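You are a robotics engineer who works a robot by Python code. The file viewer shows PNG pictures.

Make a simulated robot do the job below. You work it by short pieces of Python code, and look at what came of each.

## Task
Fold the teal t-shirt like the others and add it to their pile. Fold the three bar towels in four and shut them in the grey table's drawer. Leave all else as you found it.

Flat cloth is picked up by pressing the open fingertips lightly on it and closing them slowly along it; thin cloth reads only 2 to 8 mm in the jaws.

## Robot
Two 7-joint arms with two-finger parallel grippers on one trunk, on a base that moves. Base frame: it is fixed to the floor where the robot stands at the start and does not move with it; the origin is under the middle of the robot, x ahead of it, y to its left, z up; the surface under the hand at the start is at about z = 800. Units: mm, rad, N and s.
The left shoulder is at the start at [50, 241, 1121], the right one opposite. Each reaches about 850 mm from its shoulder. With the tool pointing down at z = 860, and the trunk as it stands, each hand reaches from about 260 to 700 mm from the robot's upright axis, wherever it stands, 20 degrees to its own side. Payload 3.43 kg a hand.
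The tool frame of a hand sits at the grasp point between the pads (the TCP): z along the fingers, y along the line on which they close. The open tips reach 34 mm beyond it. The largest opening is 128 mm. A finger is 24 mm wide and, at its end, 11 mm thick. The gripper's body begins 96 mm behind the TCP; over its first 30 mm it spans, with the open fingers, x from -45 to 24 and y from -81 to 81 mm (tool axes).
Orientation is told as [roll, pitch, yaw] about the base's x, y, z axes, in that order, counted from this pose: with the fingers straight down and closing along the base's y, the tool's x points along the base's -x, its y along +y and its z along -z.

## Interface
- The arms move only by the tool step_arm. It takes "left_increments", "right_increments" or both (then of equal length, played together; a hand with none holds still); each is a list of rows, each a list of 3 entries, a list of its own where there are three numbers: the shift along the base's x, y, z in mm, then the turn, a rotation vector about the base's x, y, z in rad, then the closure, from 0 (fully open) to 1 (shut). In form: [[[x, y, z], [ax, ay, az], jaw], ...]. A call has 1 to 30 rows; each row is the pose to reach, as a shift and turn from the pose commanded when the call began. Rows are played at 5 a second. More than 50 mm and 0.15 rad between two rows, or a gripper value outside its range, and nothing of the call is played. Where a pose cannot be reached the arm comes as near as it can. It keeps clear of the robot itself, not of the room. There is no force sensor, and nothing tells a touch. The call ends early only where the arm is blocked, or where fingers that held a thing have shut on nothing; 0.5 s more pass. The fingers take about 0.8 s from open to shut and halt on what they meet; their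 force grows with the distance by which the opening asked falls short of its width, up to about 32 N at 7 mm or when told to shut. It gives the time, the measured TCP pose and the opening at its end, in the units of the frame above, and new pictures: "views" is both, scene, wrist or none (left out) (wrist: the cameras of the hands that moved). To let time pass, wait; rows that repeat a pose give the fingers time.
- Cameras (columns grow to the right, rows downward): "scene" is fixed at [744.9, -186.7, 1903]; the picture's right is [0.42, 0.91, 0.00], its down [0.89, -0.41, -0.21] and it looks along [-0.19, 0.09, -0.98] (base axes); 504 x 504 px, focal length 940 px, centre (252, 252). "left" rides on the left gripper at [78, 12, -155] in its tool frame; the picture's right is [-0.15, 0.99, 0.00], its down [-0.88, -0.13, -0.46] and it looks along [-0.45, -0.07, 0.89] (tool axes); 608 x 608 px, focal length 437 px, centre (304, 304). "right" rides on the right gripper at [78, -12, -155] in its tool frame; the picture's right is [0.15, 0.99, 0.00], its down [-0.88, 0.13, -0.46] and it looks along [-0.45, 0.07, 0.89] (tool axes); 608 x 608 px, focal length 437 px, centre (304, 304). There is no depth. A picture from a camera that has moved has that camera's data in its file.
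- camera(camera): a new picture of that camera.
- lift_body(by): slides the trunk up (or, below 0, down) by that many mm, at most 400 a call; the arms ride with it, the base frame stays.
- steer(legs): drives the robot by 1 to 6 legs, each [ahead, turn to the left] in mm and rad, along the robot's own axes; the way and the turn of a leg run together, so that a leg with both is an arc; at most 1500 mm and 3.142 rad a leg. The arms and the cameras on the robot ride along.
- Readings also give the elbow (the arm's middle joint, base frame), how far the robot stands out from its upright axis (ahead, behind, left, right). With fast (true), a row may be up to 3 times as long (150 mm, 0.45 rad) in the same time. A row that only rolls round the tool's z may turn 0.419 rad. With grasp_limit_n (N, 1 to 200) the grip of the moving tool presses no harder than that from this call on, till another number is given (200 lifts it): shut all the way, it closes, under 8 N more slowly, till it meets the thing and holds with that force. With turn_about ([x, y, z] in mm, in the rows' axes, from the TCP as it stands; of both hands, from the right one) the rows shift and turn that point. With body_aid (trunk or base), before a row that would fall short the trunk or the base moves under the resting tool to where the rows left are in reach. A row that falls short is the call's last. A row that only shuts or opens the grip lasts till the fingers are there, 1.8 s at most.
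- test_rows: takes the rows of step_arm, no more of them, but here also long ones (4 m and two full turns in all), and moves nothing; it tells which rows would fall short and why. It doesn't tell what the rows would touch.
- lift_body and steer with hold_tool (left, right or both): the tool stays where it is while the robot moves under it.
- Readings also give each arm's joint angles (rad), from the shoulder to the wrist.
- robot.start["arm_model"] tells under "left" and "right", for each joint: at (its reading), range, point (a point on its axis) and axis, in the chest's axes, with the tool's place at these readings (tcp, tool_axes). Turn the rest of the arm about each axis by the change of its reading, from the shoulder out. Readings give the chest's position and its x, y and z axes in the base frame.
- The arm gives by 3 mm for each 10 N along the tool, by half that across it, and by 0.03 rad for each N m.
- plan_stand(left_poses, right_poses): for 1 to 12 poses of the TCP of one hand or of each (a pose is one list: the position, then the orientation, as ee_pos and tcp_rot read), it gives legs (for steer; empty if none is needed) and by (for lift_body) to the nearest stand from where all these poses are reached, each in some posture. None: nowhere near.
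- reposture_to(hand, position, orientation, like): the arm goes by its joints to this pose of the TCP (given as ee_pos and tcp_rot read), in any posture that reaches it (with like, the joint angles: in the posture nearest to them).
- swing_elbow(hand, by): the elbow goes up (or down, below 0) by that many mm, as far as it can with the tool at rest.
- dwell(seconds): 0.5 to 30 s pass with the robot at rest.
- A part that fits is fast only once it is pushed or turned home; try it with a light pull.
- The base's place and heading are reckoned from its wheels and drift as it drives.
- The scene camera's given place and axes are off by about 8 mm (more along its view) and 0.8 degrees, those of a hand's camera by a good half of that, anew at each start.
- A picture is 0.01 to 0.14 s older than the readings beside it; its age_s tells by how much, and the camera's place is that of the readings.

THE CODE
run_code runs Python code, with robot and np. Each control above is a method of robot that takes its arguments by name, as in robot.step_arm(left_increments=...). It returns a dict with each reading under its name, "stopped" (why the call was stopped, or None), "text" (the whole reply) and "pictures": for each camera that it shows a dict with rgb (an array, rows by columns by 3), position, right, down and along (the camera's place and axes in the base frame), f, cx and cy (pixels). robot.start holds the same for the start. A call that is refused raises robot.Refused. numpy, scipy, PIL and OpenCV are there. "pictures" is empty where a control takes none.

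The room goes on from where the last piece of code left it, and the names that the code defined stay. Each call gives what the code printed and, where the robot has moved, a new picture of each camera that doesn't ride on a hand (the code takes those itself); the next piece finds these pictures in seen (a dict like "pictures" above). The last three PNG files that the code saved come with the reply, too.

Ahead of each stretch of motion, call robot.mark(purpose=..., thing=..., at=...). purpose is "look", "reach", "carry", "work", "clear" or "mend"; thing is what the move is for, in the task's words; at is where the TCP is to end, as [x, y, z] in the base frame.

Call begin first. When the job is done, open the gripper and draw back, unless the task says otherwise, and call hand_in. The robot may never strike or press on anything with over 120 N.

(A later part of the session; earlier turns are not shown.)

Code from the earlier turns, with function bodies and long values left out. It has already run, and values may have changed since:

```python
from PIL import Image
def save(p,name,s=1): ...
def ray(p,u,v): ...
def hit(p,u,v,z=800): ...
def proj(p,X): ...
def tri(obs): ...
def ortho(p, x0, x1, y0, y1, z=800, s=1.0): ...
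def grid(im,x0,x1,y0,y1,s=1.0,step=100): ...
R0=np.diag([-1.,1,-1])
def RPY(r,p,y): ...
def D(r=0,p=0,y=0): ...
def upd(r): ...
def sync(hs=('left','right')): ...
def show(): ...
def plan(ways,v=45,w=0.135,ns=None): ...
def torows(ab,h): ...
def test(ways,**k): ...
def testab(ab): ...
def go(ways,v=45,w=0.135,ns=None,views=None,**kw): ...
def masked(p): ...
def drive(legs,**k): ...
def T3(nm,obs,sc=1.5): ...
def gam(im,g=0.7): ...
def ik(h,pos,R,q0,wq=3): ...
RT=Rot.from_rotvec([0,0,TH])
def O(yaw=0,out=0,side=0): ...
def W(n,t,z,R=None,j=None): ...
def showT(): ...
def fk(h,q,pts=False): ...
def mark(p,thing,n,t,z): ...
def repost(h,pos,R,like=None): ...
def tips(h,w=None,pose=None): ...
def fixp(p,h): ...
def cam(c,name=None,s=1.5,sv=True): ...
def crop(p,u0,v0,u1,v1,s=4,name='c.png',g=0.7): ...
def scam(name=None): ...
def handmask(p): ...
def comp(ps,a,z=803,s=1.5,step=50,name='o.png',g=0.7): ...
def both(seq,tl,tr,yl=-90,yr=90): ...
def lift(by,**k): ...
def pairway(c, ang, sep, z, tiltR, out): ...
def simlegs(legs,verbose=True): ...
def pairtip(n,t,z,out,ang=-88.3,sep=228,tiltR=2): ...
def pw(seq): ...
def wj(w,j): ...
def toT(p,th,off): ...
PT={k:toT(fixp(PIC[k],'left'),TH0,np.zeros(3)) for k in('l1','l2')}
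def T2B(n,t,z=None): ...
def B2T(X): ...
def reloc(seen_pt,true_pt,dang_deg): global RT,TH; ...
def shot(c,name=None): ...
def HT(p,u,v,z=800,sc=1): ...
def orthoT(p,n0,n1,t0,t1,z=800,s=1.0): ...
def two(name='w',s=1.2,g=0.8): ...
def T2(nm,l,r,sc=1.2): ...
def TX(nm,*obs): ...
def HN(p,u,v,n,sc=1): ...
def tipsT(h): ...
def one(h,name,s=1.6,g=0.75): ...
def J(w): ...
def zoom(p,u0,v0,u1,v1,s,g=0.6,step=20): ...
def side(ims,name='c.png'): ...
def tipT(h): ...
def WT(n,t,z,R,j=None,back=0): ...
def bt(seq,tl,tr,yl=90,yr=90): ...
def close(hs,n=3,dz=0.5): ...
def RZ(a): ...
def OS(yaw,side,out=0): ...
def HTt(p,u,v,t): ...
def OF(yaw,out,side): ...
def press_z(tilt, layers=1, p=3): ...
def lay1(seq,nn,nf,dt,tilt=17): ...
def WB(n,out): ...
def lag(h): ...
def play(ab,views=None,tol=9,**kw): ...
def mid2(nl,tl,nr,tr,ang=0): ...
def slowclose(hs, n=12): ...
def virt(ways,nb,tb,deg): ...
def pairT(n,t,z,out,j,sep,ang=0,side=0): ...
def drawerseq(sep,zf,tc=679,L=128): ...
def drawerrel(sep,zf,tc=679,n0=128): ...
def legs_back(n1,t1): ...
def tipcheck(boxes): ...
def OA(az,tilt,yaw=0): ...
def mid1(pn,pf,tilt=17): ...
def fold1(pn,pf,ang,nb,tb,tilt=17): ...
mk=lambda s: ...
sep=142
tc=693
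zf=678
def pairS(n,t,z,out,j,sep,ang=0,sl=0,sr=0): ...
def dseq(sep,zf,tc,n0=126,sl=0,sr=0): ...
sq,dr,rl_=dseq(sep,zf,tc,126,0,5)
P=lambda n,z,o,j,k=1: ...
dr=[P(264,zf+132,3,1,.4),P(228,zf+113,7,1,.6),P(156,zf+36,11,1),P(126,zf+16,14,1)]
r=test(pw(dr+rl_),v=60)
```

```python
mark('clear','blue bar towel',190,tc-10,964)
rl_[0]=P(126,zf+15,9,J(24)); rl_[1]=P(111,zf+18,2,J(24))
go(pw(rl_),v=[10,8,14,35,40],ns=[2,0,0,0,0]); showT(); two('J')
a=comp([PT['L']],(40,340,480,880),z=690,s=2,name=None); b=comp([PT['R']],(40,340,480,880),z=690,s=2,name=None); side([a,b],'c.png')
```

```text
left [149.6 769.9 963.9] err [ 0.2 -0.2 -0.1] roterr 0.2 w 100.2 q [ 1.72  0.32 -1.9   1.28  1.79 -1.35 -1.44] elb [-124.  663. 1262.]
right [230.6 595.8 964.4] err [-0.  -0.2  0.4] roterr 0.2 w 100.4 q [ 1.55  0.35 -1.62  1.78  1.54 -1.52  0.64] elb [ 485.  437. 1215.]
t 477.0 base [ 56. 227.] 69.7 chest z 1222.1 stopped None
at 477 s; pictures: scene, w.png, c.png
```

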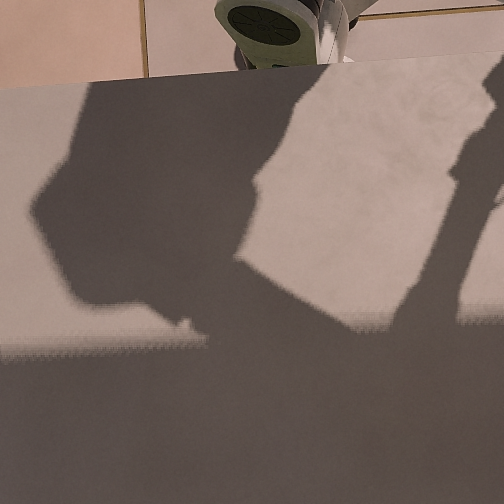

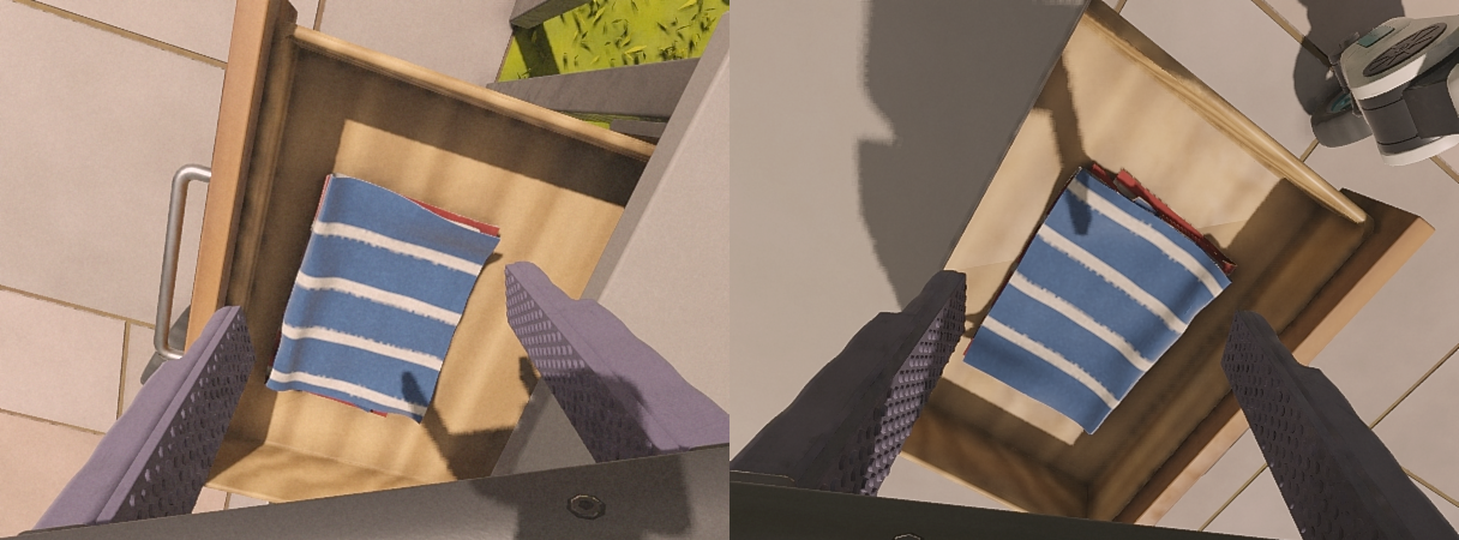

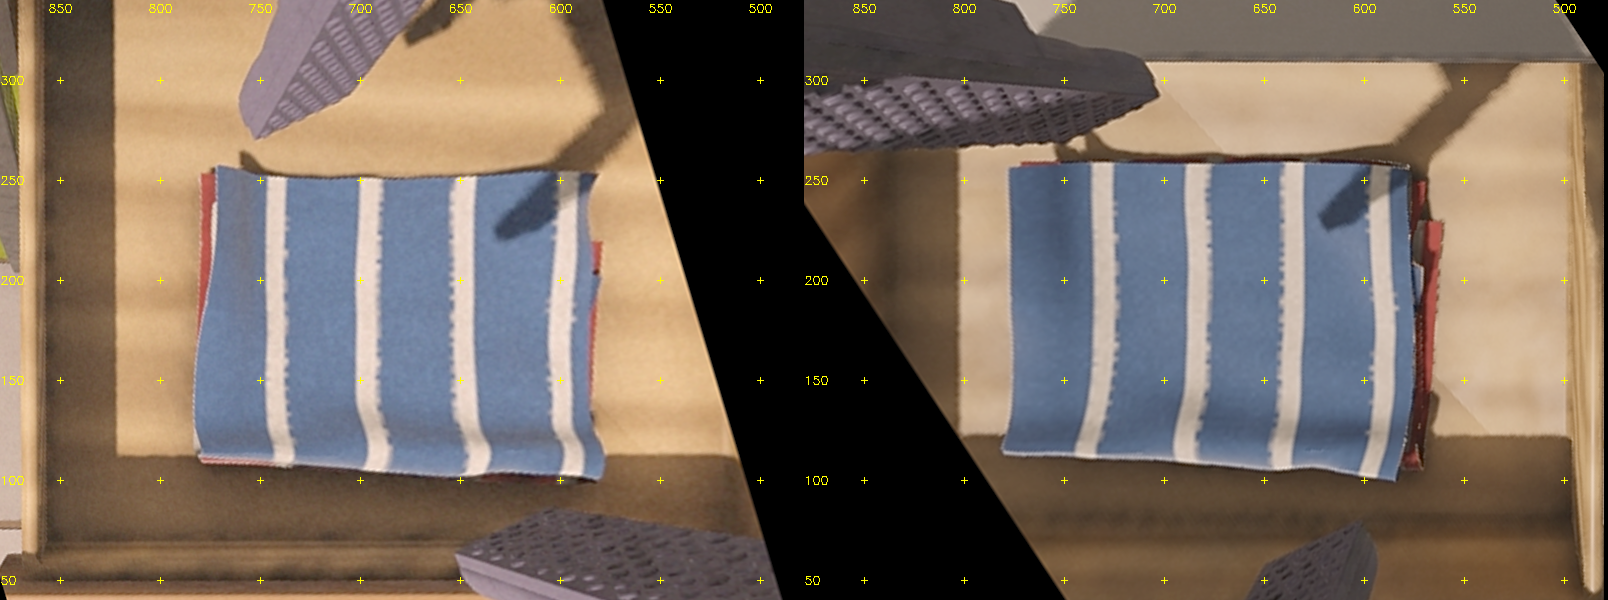

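```python
T2('blue near-left',(333,174),(1090,434)); T2('blue far-left',(499,239),(964,360)); T2('blue near-right',(266,386),(1231,283)); T2('blue far-right',(420,423),(1081,166))
c=[]
for k,p in PT.items():
    uv,d=proj(p,np.array([[905,545,810.]]))[:2]
    u,v=uv[0]
    if p['f']<900 and 0<u<608 and 0<v<430 and d[0]>0: c.append((k,round(u),round(v),round(float(d[0]))))
print(c)
```

```text
blue near-left [114. 781. 690.] [array([ 0.4, -0. ]), array([0.4, 0.1])]
blue far-left [255. 772. 697.] [array([0.4, 0. ]), array([0.4, 0. ])]
blue near-right [102. 584. 698.] [array([ 0.2, -0. ]), array([0.2, 0.1])]
blue far-right [256. 578. 683.] [array([0.1, 0. ]), array([0.1, 0. ])]
[('l1', 161, 267, 935), ('l2', 337, 213, 846), ('DR', 89, 232, 899), ('ER', 129, 18, 807), ('FR', 130, 18, 807), ('GR', 92, 83, 553), ('HR', 25, 105, 467), ('PR', 141, 113, 800), ('QL', 493, 40, 672), ('QR', 126, 70, 770)]
at 477 s; pictures: none, as the robot has not moved
```

```python
ims=[comp([PT[k]],(760,1060,380,700),z=815,s=1.6,name=None,g=.6) for k in['l1','l2','GR']]
side(ims,'c.png')
ims=[]
for k in['l2','GR','HR']:
    p=PT[k]; u,v=proj(p,np.array([[905,545,810.]]))[0][0]; u0=int(max(0,u-90)); v0=int(max(0,v-70)); ims.append(zoom(p,u0,v0,u0+190,v0+140,3))
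side(ims,'d.png')
```

```text
at 477 s; pictures: c.png, d.png
```

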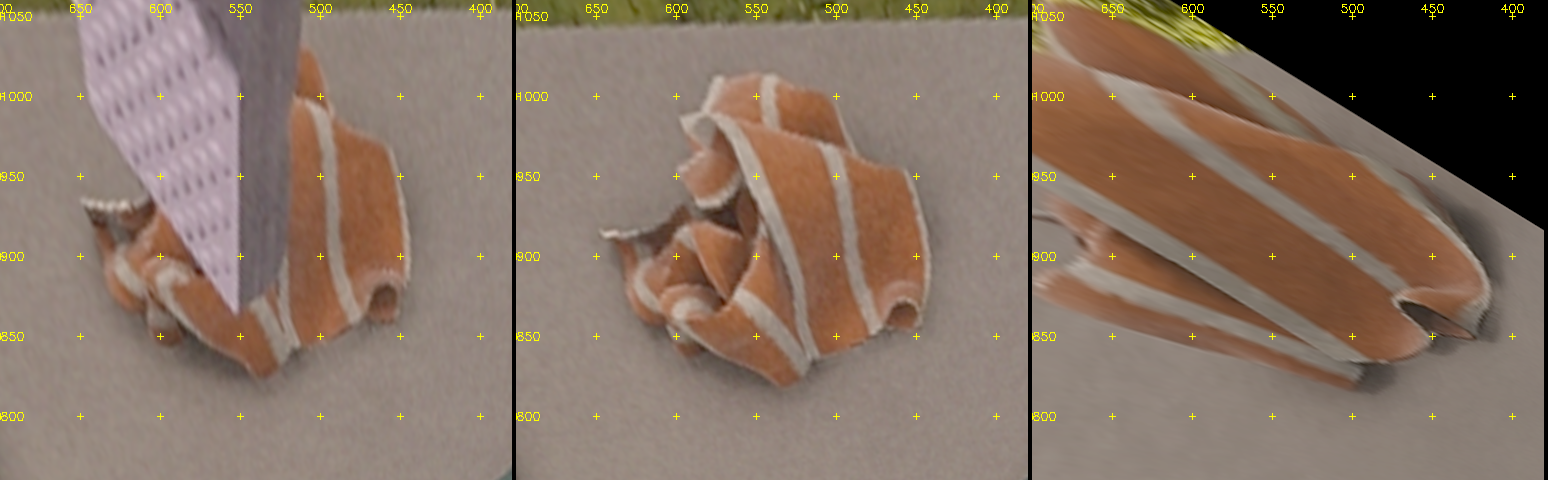

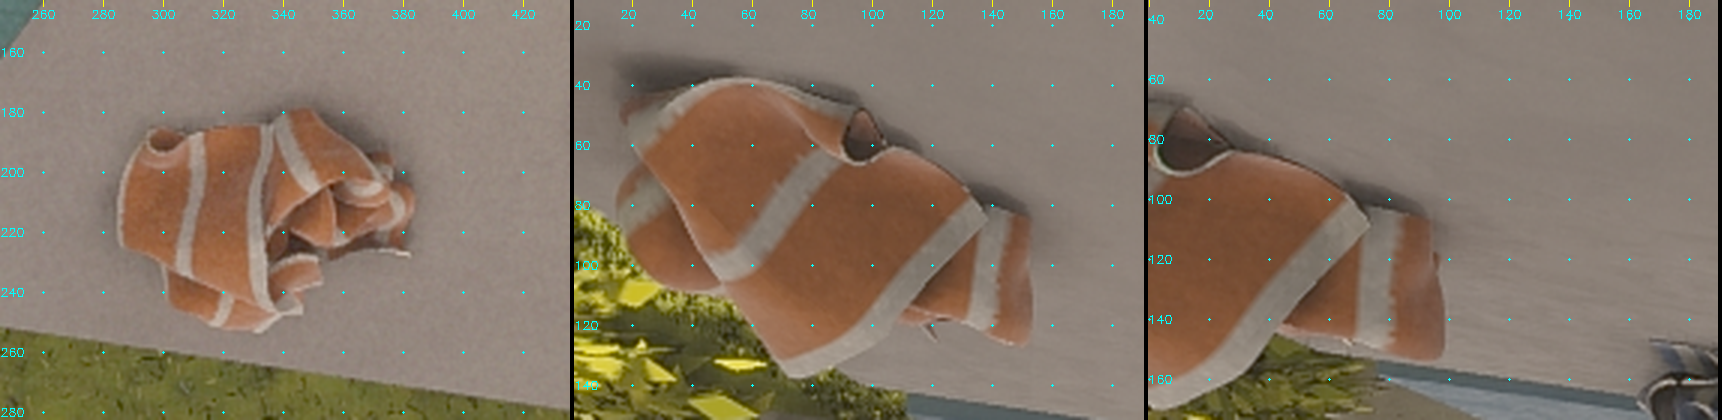

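```python
ims=[]
for k in['l1','l2','DR','PR','QL']:
    p=PT[k]; u,v=proj(p,np.array([[905,565,820.]]))[0][0]; u0=int(max(0,u-55)); v0=int(max(0,v-45)); print(k,p['position'].round() if 'position' in p else p.keys()); ims.append(zoom(p,u0,v0,u0+110,v0+90,6,step=10))
side(ims[:2],'c.png'); side(ims[2:],'d.png')
```

```text
l1 [ 168.  325. 1432.]
l2 [ 371.  269. 1431.]
DR [ 540. -334. 1156.]
PR [ 616. -258. 1157.]
QL [ 409.  261. 1416.]
at 477 s; pictures: c.png, d.png
```

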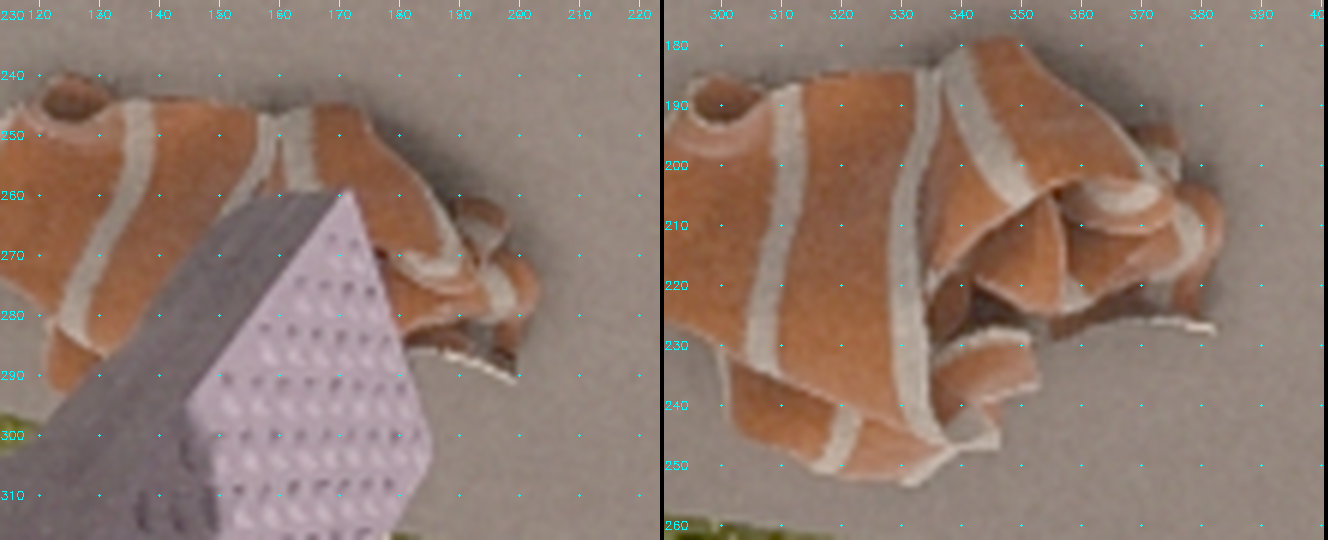

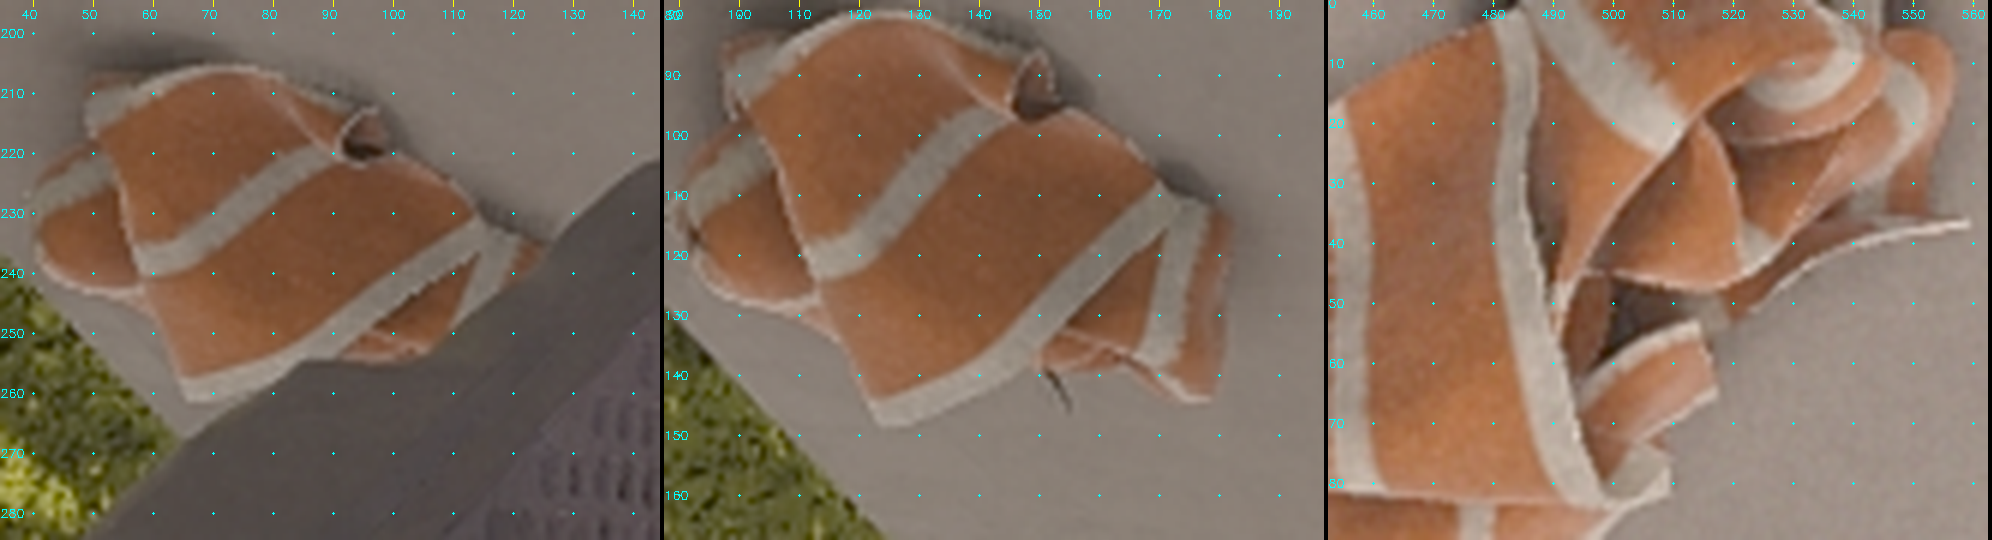

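```python
TX('corner',('l1',199.5,291),('l2',382.5,227.5))
TX('corner',('QL',559.5,36.5),('PR',155,146))
TX('corner',('l2',382.5,227.5),('PR',155,146))
TX('top stripe end',('QL',497,83),('PR',125,147))
TX('top stripe end',('l2',337,246),('PR',125,147))
TX('near hump',('QL',541,8),('PR',178,144))
TX('near hump',('l2',373,203),('PR',178,144))
TX('near edge stripe',('l2',335,184),('PR',172,110))
TX('loop',('l2',300,187),('PR',150,86))
for k in ['QL','PR','l2']: print(k,PT[k]['position'])
```

```text
corner [879. 624. 857.] [array([-0.7, -1. ]), array([1., 1.])]
corner [898. 633. 835.] [array([-0.1,  0.7]), array([ 0.3, -0.2])]
corner [899. 636. 833.] [array([-0.1,  0.5]), array([ 0.4, -0.2])]
top stripe end [920. 537. 881.] [array([-0. , -0.3]), array([-0.2,  0.2])]
top stripe end [924. 545. 878.] [array([ 0.1, -0.3]), array([-0.3,  0.2])]
near hump [841. 584. 842.] [array([-0.,  0.]), array([-0.,  0.])]
near hump [841. 587. 840.] [array([-0.1,  0.7]), array([ 0.5, -0.3])]
near edge stripe [842. 518. 807.] [array([-0.1,  0.4]), array([ 0.3, -0.2])]
loop [868. 460. 801.] [array([ 0.1, -0.7]), array([-0.7,  0.4])]
QL [ 408.54467383  260.66391925 1415.50535412]
PR [ 616.43355219 -257.80095922 1157.15031808]
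l2 [ 370.92512052  268.99215453 1431.2308833 ]
at 477 s; pictures: none, as the robot has not moved
```

```python
am=robot.start['arm_model']['left']
print([ (j['range']) for j in (am['joints'] if 'joints' in am else am) if isinstance(j,dict)])
for (nb,tb,dg) in[(131,183,0),(150,215,0),(155,250,0)]:
  for az,tilt,yaw in[(30,45,-90),(30,45,90),(20,52,-90),(20,52,90)]:
    R_=OA(az,tilt,yaw)
    ways={'left':[WT(700,480,1000,OA(az,30,yaw),J(50)),WT(903,622,818,R_,J(40))]}
    try:
        r=test(virt(ways,nb,tb,dg),v=90,w=0.3); print(nb,tb,az,tilt,yaw,r['text'][:260].replace('\n',' ') if False else '')
    except Exception as e: print('ERR',str(e)[:200])
```

```text
[]
9 rows: every row is in reach
131 183 30 45 -90 
11 rows: left hand would fall short: row 7, 8, 9, 10, 11 (row 7: joint 3, 7 at its end (1 is at the shoulder); short by 4.0 mm and 0.035 rad; another posture of the arm reaches the last pose; with body_aid the robot looks for a place from which the rows are in reach)
131 183 30 45 90 
9 rows: every row is in reach
131 183 20 52 -90 
11 rows: left hand would fall short: row 7, 8, 9 (row 7: joint 3, 7 at its end (1 is at the shoulder); short by 20.0 mm and 0.192 rad; another posture of the arm reaches the last pose; with body_aid the robot looks for a place from which the rows are in reach)
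131 183 20 52 90 
9 rows: every row is in reach
150 215 30 45 -90 
11 rows: left hand would fall short: row 11 (row 11: joint 3, 7 at its end (1 is at the shoulder); short by 28.0 mm and 0.017 rad; another posture of the arm reaches the last pose; with body_aid the robot looks for a place from which the rows are in reach)
150 215 30 45 90 
9 rows: every row is in reach
150 215 20 52 -90 
11 rows: left hand would fall short: row 7, 8 (row 7: joint 3, 7 at its end (1 is at the shoulder); short by 6.0 mm and 0.07 rad; another posture of the arm reaches the last pose; with body_aid the robot looks for a place from which the rows are in reach)
150 215 20 52 90 
9 rows: every row is in reach
155 250 30 45 -90 
11 rows: every row is in reach
155 250 30 45 90 
9 rows: every row is in reach
155 250 20 52 -90 
11 rows: every row is in reach
155 250 20 52 90
at 477 s; pictures: scene
```

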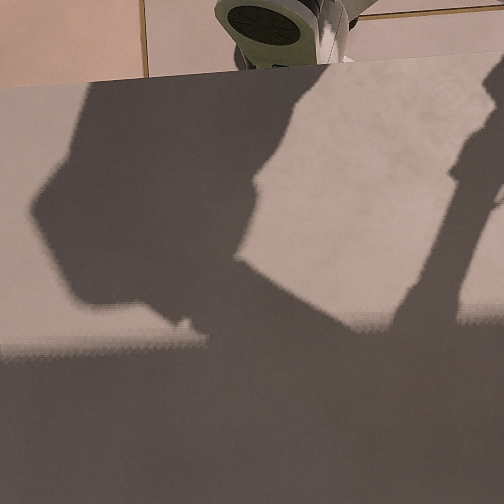

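```python
lg=legs_back(132,190); print(lg); simlegs(lg)
mark('reach','orange bar towel',700,420,964)
drive(lg); showT(); two('J')
```

```text
[[-129.39929780553894, 0], [157.451607068579, -1.2160920224483727]]
11 105 69.7
132 190 0.0
max hip n 267.0
left [667.2 327.4 964.4] err [0. 0. 0.] roterr 0.0 w 100.2 q [ 1.72  0.33 -1.9   1.29  1.79 -1.35 -1.44] elb [ 459.  535. 1261.]
right [541.  183.  964.1] err [0. 0. 0.] roterr 0.0 w 100.4 q [ 1.55  0.34 -1.62  1.78  1.54 -1.52  0.64] elb [ 499. -114. 1215.]
t 481.4 base [137. 193.] 3.5 chest z 1222.1 stopped None
at 481 s; pictures: scene, w.png
```

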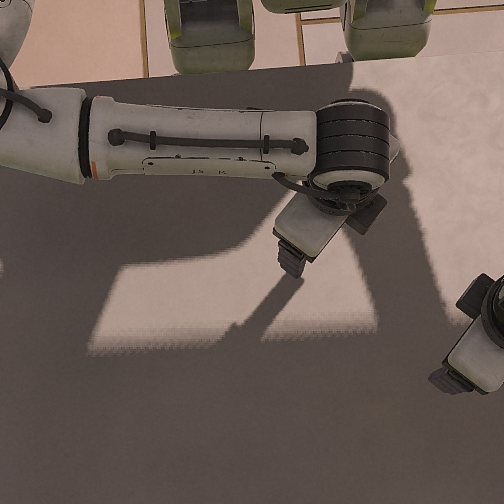

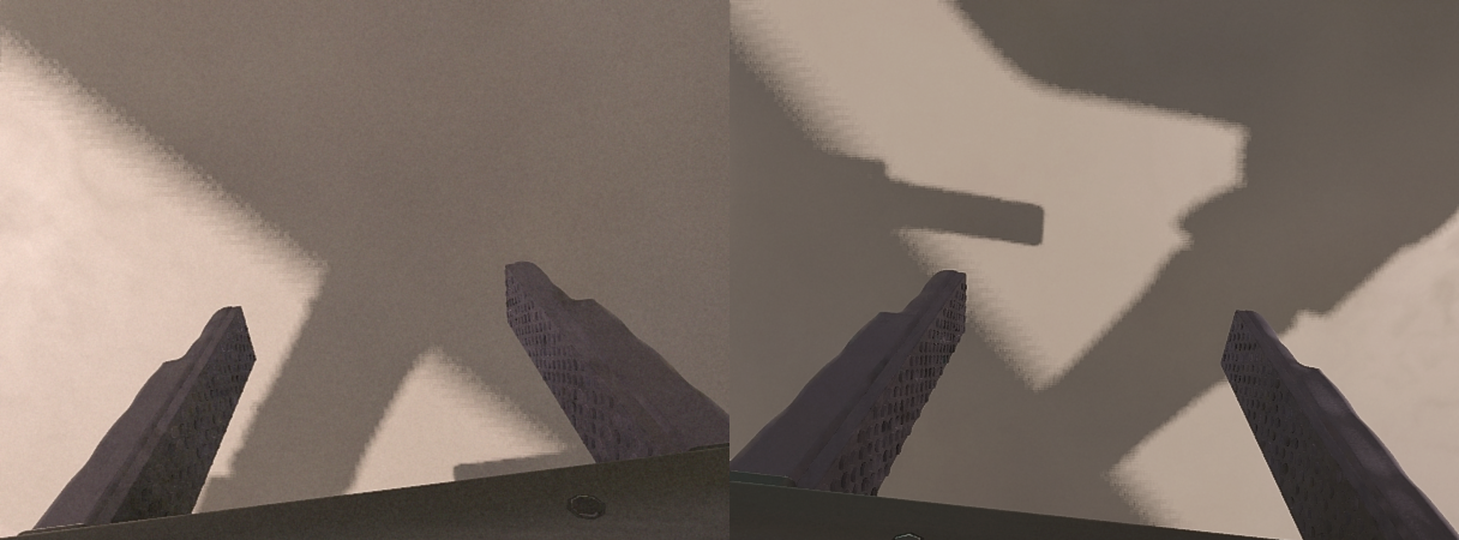

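```python
tipcheck({'right':(260,215,350,295),'left':(414,335,504,415)})
```

```text
at 481 s; pictures: d.png
```

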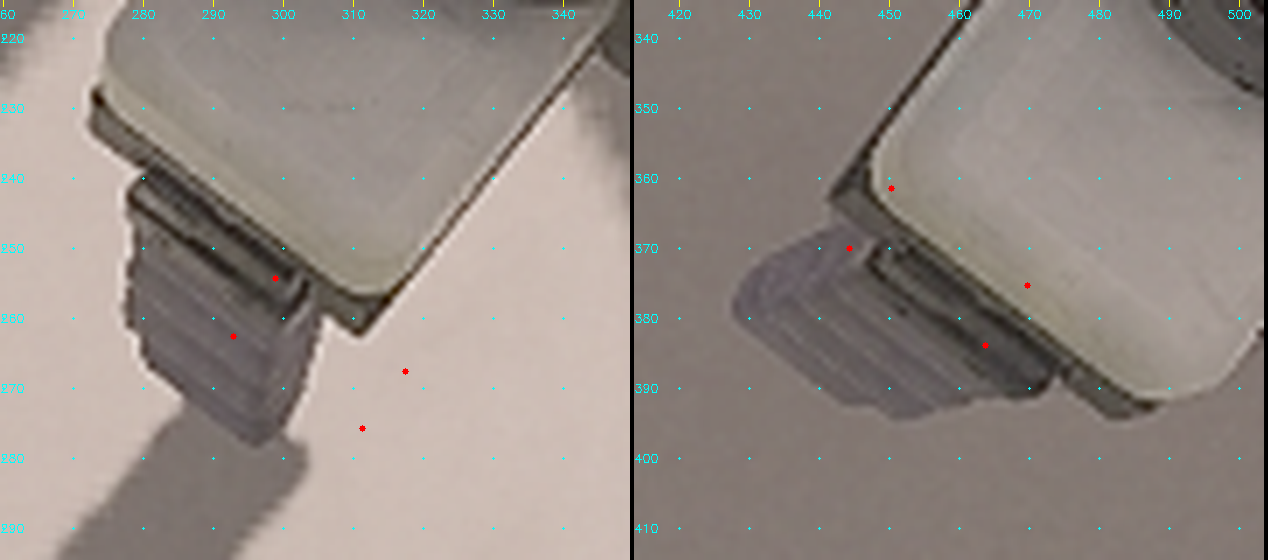

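```python
S=PT['S']
pr=np.array([HT(S,u,v,930)[:2] for u,v in[(293,262.5),(311.3,275.8),(444.3,370),(463.7,383.8)]])
tr=np.array([HT(S,u,v,930)[:2] for u,v in[(279.5,266),(297.5,279),(428.5,379),(448,393)]])
print(tr-pr)
a=pr-pr.mean(0); b=tr-tr.mean(0); ang=np.degrees(np.arctan2((a[:,0]*b[:,1]-a[:,1]*b[:,0]).sum(),(a*b).sum())); print(ang,pr.mean(0),tr.mean(0))
```

```text
[[  2.5 -14.5]
 [  2.1 -14.8]
 [  7.8 -17.3]
 [  7.9 -17.3]]
-1.7274283438687006 [649.375 214.475] [654.45 198.5 ]
at 481 s; pictures: none, as the robot has not moved
```

```python
reloc(tuple(pr.mean(0)),tuple(tr.mean(0)),1.7); showT()
Rg=OA(30,42,-90); Cc=np.array([900,626,826.])
wy={'left':[WT(730,440,975,OA(30,22,-125),J(70)),WT(*Cc,Rg,J(56),130)],'right':[WT(570,60,1020,OF(70,0,28),J(95)),WT(600,-60,1130,OS(90,60),J(90))]}
r=test(wy); print(r['text'][:300])
r2=test({'left':wy['left']+[WT(*Cc,Rg,J(40),-10)]}); print(r2['text'][:300])
if 'every row' in r['text']:
    mark('reach','orange bar towel',*Cc)
    go(wy); showT(); two('J')
```

```text
left [675.6 310.8 964.4] err [0. 0. 0.] roterr 0.0 w 100.2 q [ 1.72  0.33 -1.9   1.29  1.79 -1.35 -1.44] elb [ 474.  525. 1261.]
right [545.2 170.3 964.1] err [0. 0. 0.] roterr 0.0 w 100.4 q [ 1.55  0.34 -1.62  1.78  1.54 -1.52  0.64] elb [ 494. -125. 1215.]
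t 481.4 base [142. 192.] 1.8 chest z 1222.1 stopped None
12 rows: every row is in reach
every row is in reach
16 rows: left hand would fall short: row 16 (row 16: the arm is stretched; short by 4.0 mm and 0.0 rad; the last pose is in reach with the trunk moved by -50.0 mm; with body_aid the robot looks for a place from which the rows are in reach)
left hand would fall short: row 16 (row 16: the arm is stretched; short by 4.0 mm and 0.0 rad; the last pose is in reach with the trunk moved by -50.0 mm; with body_aid the robot looks for a place from which the rows are in reach)
left [805.5 570.9 947.9] err [ 0.5 -0.3  0. ] roterr 0.1 w 55.0 q [ 1.7   0.68 -2.12  1.34  0.96 -0.94 -0.05] elb [ 426.  622. 1244.]
right [ 600.  -90. 1147.] err [-0.1 -0.5  0. ] roterr 0.4 w 91.3 q [ 1.33  1.28 -1.12  1.48  2.5  -1.5  -1.28] elb [ 308. -336. 1204.]
t 484.5 base [142. 192.] 1.8 chest z 1221.5 stopped None
at 485 s; pictures: scene, w.png
```

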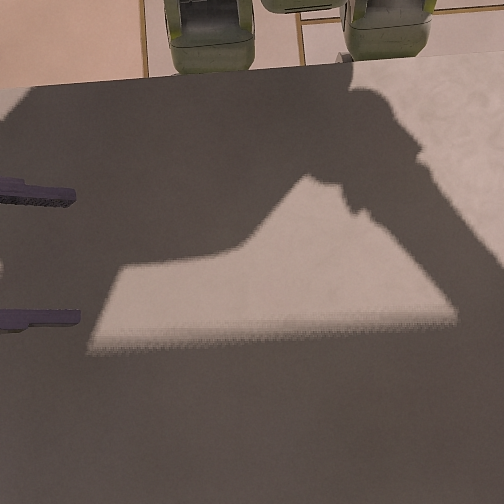

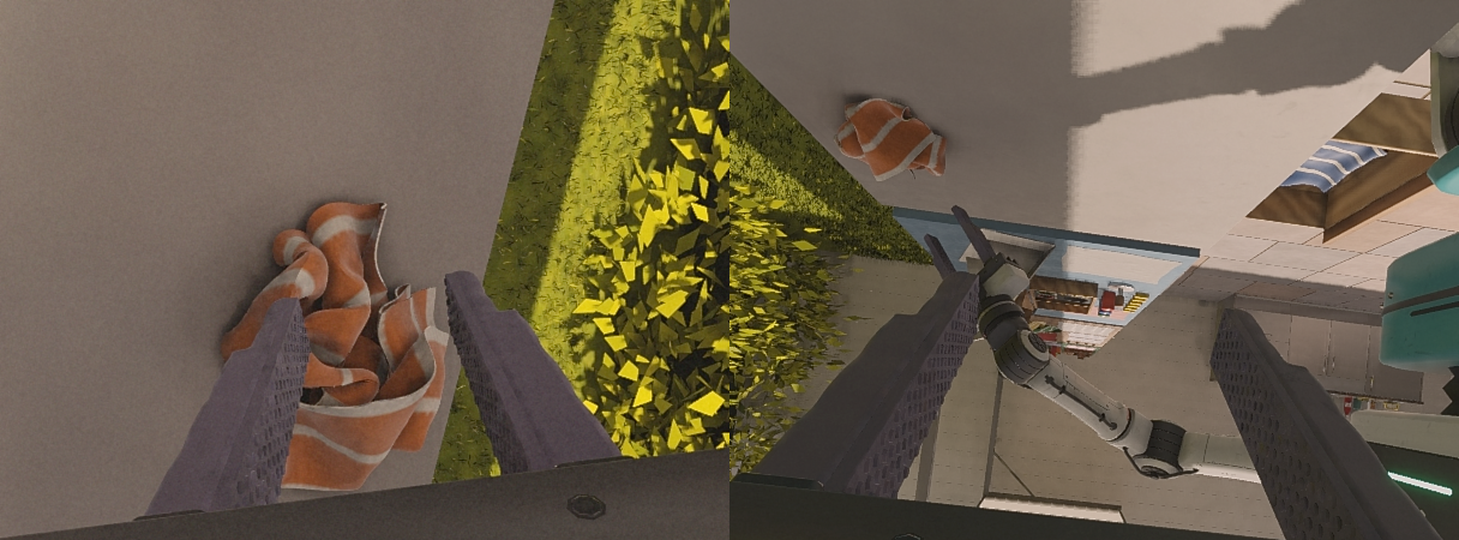

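```python
a=zoom(PT['L'],210,150,390,340,5,g=.6,step=10); b=zoom(PT['R'],120,100,200,160,10,g=.6,step=10)
side([a,b],'c.png')
```

```text
at 485 s; pictures: c.png
```

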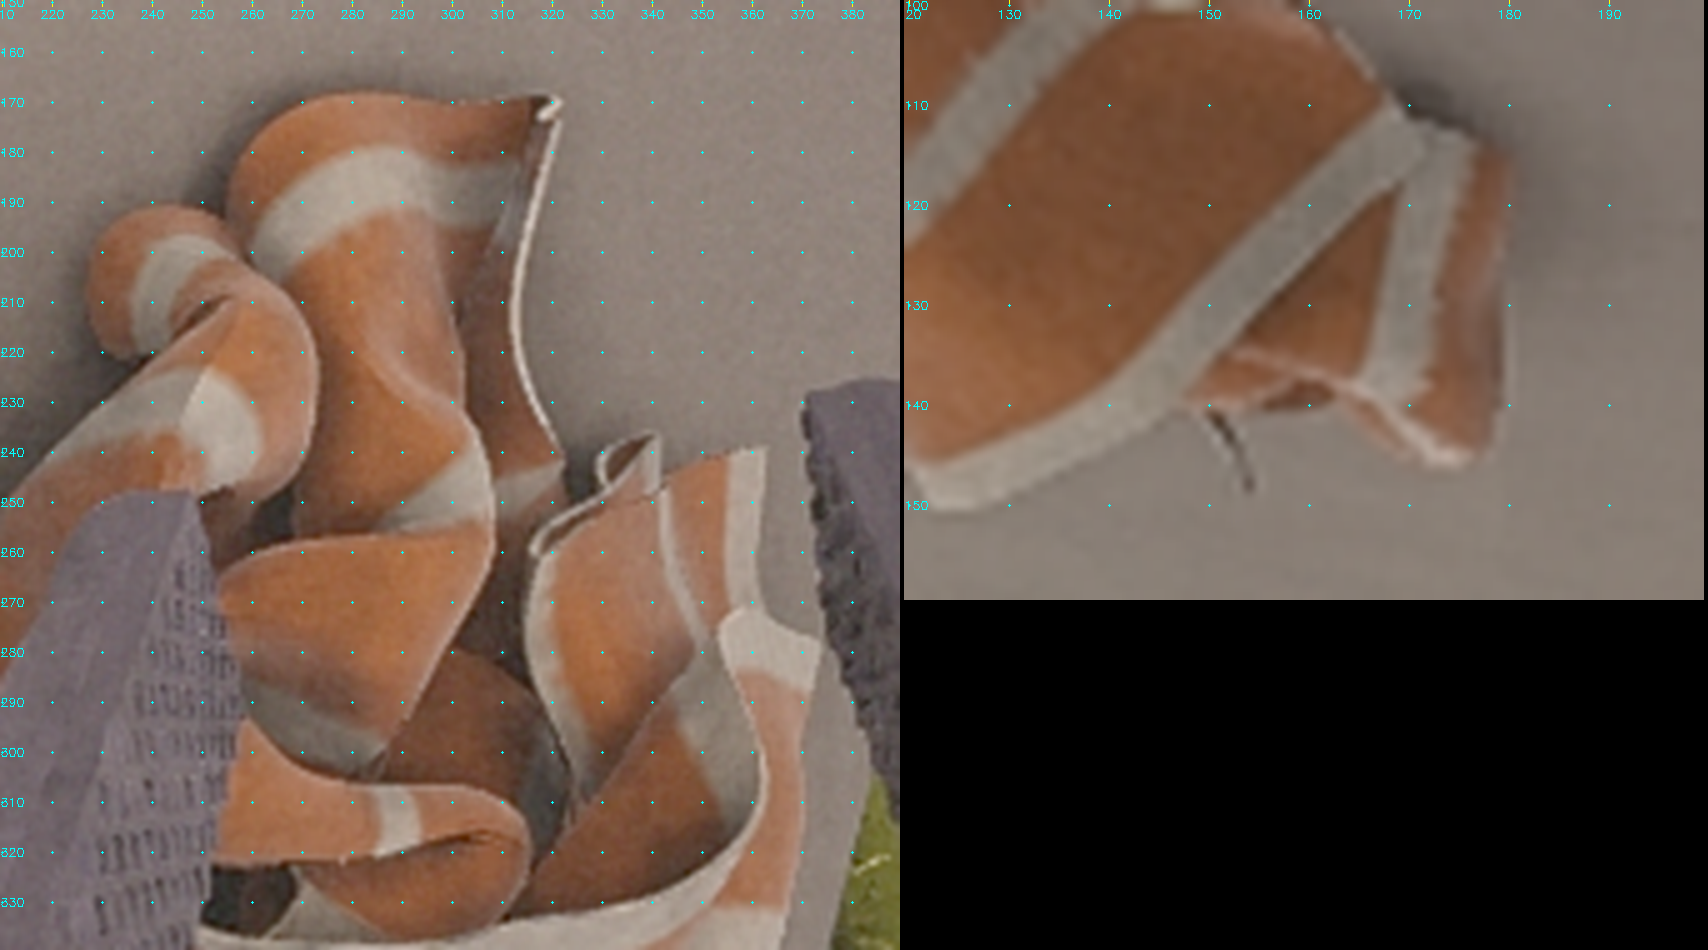

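```python
C=TX('corner',('L',319.5,171),('R',154,148.5))
TX('corner',('L',319.5,171),('QL',559.5,36.5))
TX('corner',('L',319.5,171),('PR',155,146))
TX('stripe2 at edge',('L',322,243),('QL',524,50))
TX('hump',('L',265,225),('R',174,145))
TX('loop stripe',('L',265,197),('QL',549,14))
TX('ridge',('L',306,248),('QL',524,42))
L=PT['L']; print(L['position'])
for u,v in[(300,170),(315,185),(312,210),(280,169),(256,188),(300,210)]: print((u,v),[HT(L,u,v,z) for z in(802,815,830)])
print(tipT('left'))
```

```text
corner [901. 644. 832.] [array([3.3, 0.9]), array([ 1. , -0.7])]
corner [917. 648. 810.] [array([0.3, 0.1]), array([-0.1, -0.1])]
corner [901. 644. 830.] [array([2. , 0.5]), array([ 0.6, -0.4])]
stripe2 at edge [925. 595. 821.] [array([-2.8, -0.2]), array([0.1, 1.6])]
hump [853. 596. 839.] [array([-4., -1.]), array([-1.2,  0.6])]
loop stripe [874. 616. 811.] [array([2.5, 0.9]), array([ 0.2, -1.4])]
ridge [908. 588. 824.] [array([-2.2, -0.3]), array([0. , 1.3])]
[ 682.45132511  588.94580904 1069.55209783]
(300, 170) [array([904.6, 645.1, 802. ]), array([893.8, 642.4, 815. ]), array([881.4, 639.2, 830. ])]
(315, 185) [array([923.4, 638.7, 802. ]), array([911.7, 636.3, 815. ]), array([898.2, 633.5, 830. ])]
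(312, 210) [array([926.7, 619.1, 802. ]), array([914.8, 617.7, 815. ]), array([901.1, 616. , 830. ])]
(280, 169) [array([885.7, 640.1, 802. ]), array([875.8, 637.6, 815. ]), array([864.4, 634.8, 830. ])]
(256, 188) [array([868.6, 621.3, 802. ]), array([859.6, 619.7, 815. ]), array([849.1, 617.9, 830. ])]
(300, 210) [array([914.2, 616.1, 802. ]), array([902.9, 614.8, 815. ]), array([889.9, 613.3, 830. ])]
[825.22273354 582.29090631 922.63220493]
at 485 s; pictures: none, as the robot has not moved
```

```python
for az,tilt,yaw in[(16,42,-100),(16,45,-100),(16,48,-100),(16,38,-100)]:
    Rg=OA(az,tilt,yaw); M=(RT.inv()*Rg).as_matrix()@R0
    r=test({'left':[WT(911,636,820,Rg,J(30),45),WT(913,637,818,Rg,J(30))]}); print(az,tilt,M[:,1].round(2),M[:,0].round(2),r['text'][:200].replace('\n',' ') if 0 else '')
```

```text
5 rows: left hand would fall short: row 5 (row 5: the arm is stretched; short by 5.0 mm and 0.0 rad; the last pose is in reach with the trunk moved by -50.0 mm; with body_aid the robot looks for a place from which the rows are in reach)
16 42 [0.75 0.03 0.66] [-0.15  0.98  0.12] 
5 rows: every row is in reach
16 45 [0.72 0.03 0.7 ] [-0.15  0.98  0.12] 
5 rows: every row is in reach
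16 48 [0.68 0.01 0.73] [-0.16  0.98  0.13] 
5 rows: left hand would fall short: row 5 (row 5: the arm is stretched; short by 17.0 mm and 0.0 rad; the last pose is in reach with the trunk moved by -50.0 mm; with body_aid the robot looks for a place from which the rows are in reach)
16 38 [0.79 0.05 0.61] [-0.14  0.98  0.11]
at 485 s; pictures: scene
```

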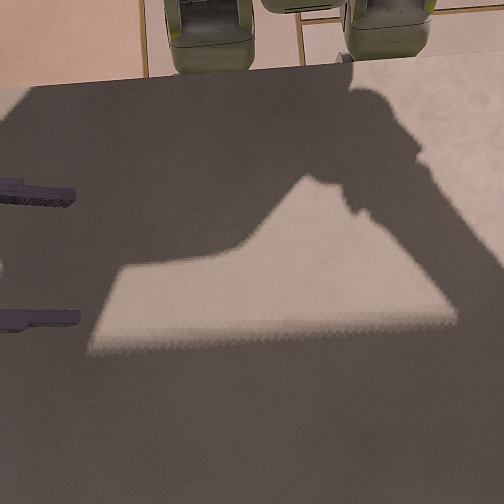

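```python
Rg=OA(16,45,-100); L0=PT['L']
mark('reach','orange bar towel',890,630,844)
go({'left':[WT(912,636,820,Rg,J(30),45)]},v=25); showT(); two('J')
L=PT['L']; uv=proj(L,np.array([[901,644,831.],[912,636,820]]))[0]; print(uv)
Image.fromarray(zoom(L,220,130,420,330,4.5,g=.6,step=10)).save('c.png')
```

```text
left [859.1 620.8 875.9] err [ 0.8 -0.1  0. ] roterr 0.1 w 30.0 q [ 1.46  0.61 -2.11  0.89  1.09 -0.46 -0.65] elb [ 435.  606. 1185.]
right [ 600.   -89.9 1146.9] err [-0.1 -0.4 -0.1] roterr 0.4 w 91.3 q [ 1.32  1.28 -1.12  1.48  2.5  -1.49 -1.28] elb [ 308. -336. 1205.]
t 486.2 base [142. 192.] 1.8 chest z 1223.1 stopped None
[[308.33147955 221.97766099]
 [311.14946965 233.54160684]]
at 486 s; pictures: scene, w.png, c.png
```

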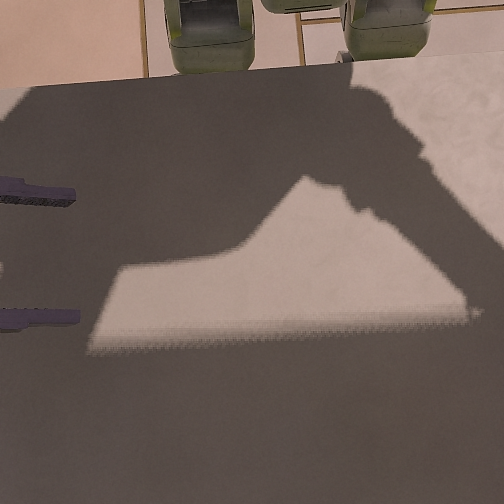

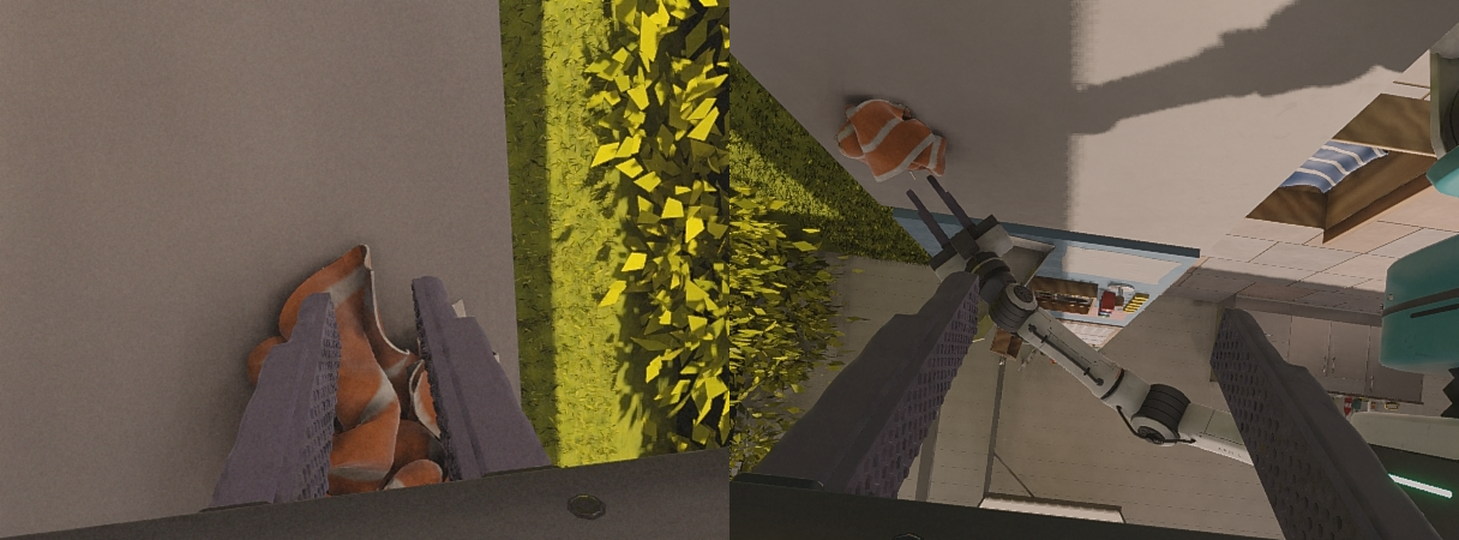

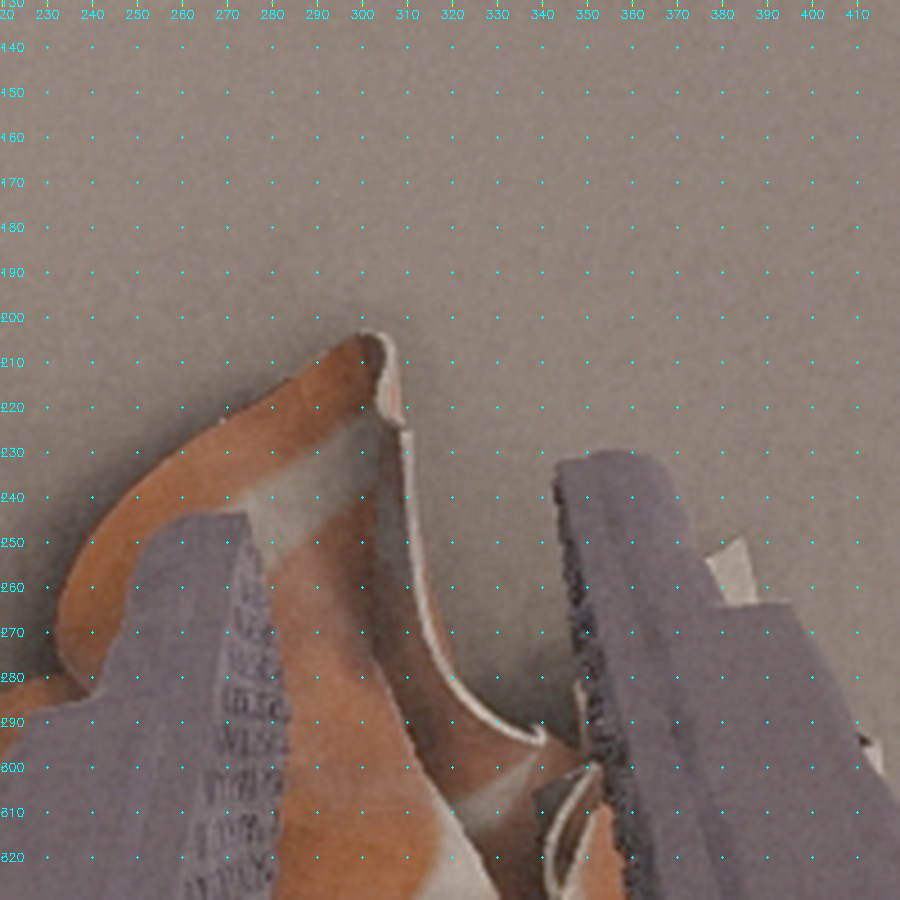

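```python
TX('corner',('L',307.5,223),(L0,318.5,173)); TX('base',('L',303,203.5),(L0,320,169))
go({'left':[WT(912.5,637,819.5,Rg,J(27))]},v=14); print(lag('left')); close(['left']); showT(); two('J')
```

```text
corner [903. 643. 827.] [array([-1.7,  0.2]), array([1.2, 0.4])]
base [924. 652. 803.] [array([-0., -0.]), array([-0.,  0.])]
1.20485245967266
left [889.4 630.2 843.8] err [-0.1 -0.2 -0.2] roterr 0.3 w 1.9 q [ 1.26  0.38 -1.89  0.33  1.56 -0.4  -1.3 ] elb [ 456.  539. 1126.]
right [ 600.   -89.9 1147. ] err [-0.1 -0.4  0. ] roterr 0.4 w 91.3 q [ 1.32  1.28 -1.12  1.48  2.5  -1.49 -1.28] elb [ 308. -336. 1205.]
t 488.8 base [142. 192.] 1.8 chest z 1223.1 stopped None
at 489 s; pictures: scene, w.png
```

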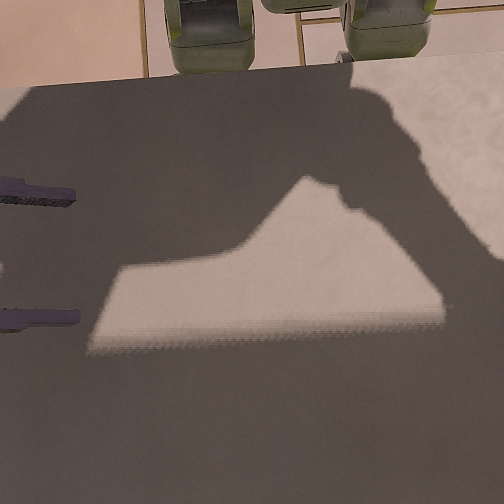

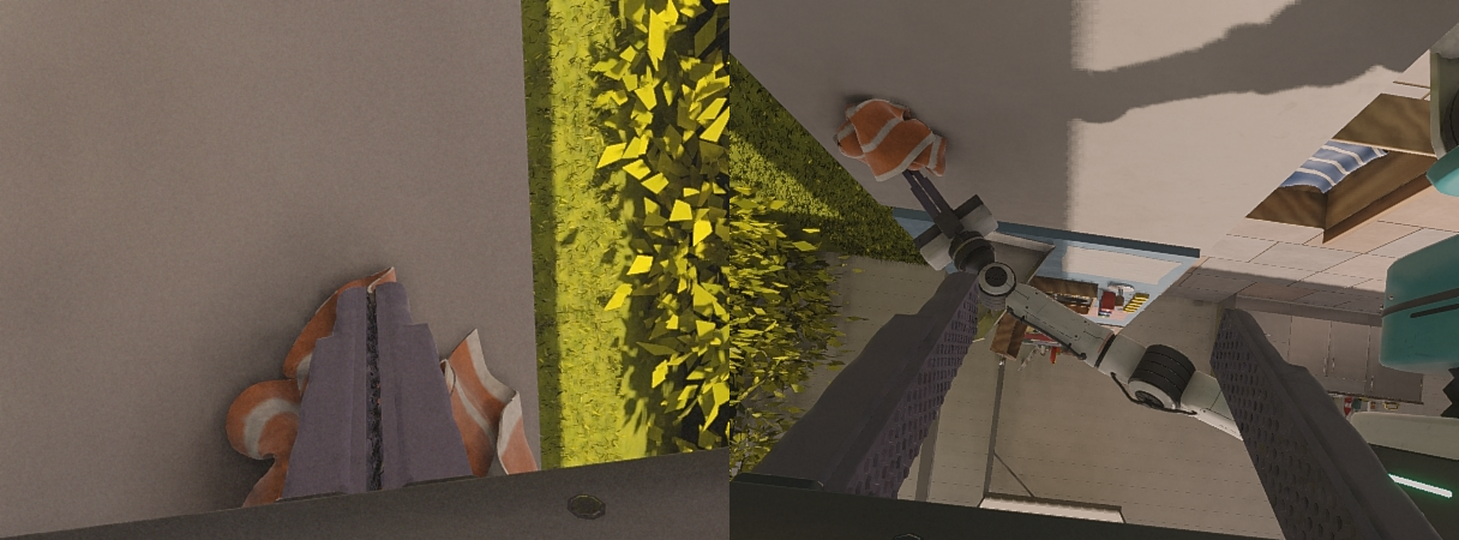

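```python
wy={'left':[WT(885,620,870,OA(16,43,-100),1),WT(760,480,1120,OA(8,33,-95),1),WT(620,270,1370,OF(-90,22,0),1)]}
r=test(wy,v=[18,35,35]); print(r['text'][:200])
if 'every row' in r['text']:
    mark('carry','orange bar towel',607,270,1401)
    go(wy,v=[18,35,35]); upd(robot.dwell(seconds=2.0)); showT(); two('J')
```

```text
24 rows: every row is in reach
every row is in reach
left [ 607.1  269.3 1401.5] err [-0.4 -0.6 -0. ] roterr 0.2 w 1.9 q [ 2.5   0.19 -1.68  1.05  2.05 -1.82 -0.7 ] elb [ 364.  478. 1468.]
right [ 600.   -89.9 1147. ] err [-0.1 -0.4  0. ] roterr 0.4 w 91.3 q [ 1.33  1.28 -1.12  1.48  2.5  -1.5  -1.28] elb [ 308. -336. 1205.]
t 496.1 base [142. 192.] 1.8 chest z 1222.1 stopped None
at 496 s; pictures: scene, w.png
```

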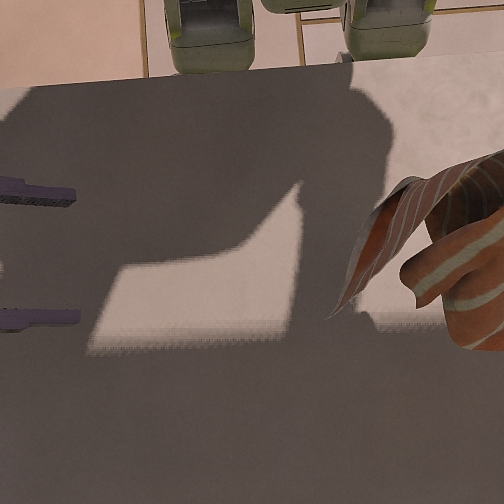

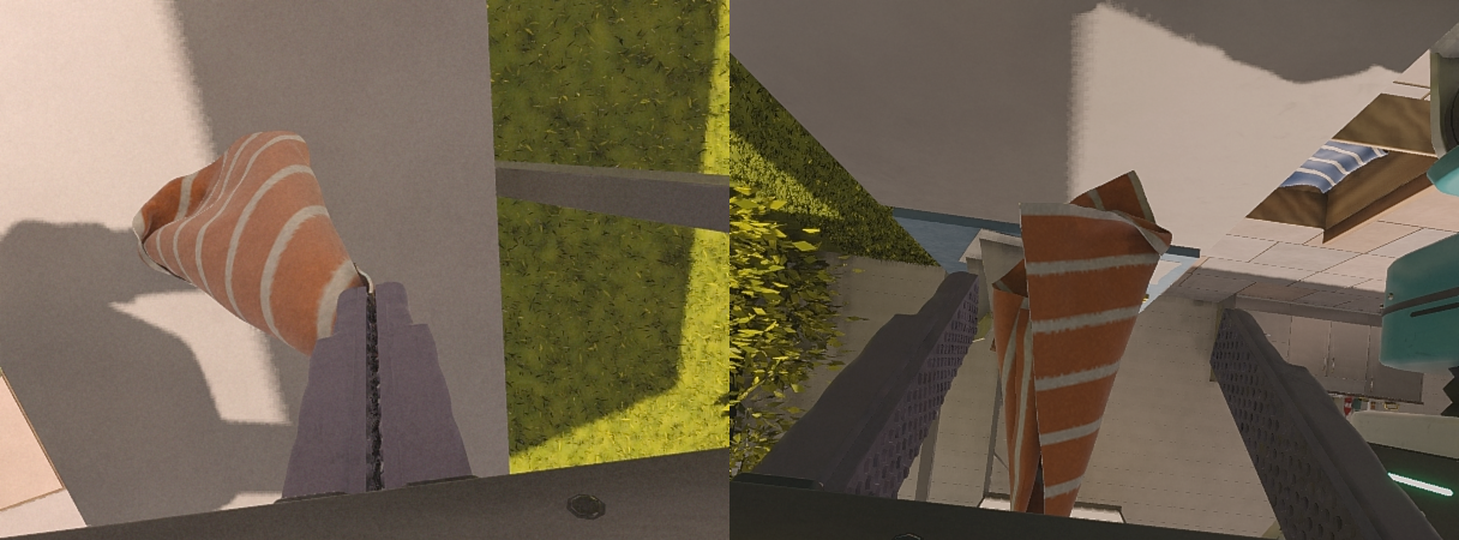

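```python
R1,S1=PT['R'],PT['S']; two('J')
a=zoom(PT['R'],200,130,390,330,4,g=.6); b=zoom(PT['S'],310,150,504,360,4,g=.55); side([a,b],'c.png')
print(np.abs(np.array(R1['rgb'],float)-np.array(PT['R']['rgb'],float))[130:330,200:390].mean())
```

```text
7.1237894736842104
at 499 s; pictures: w.png, c.png
```

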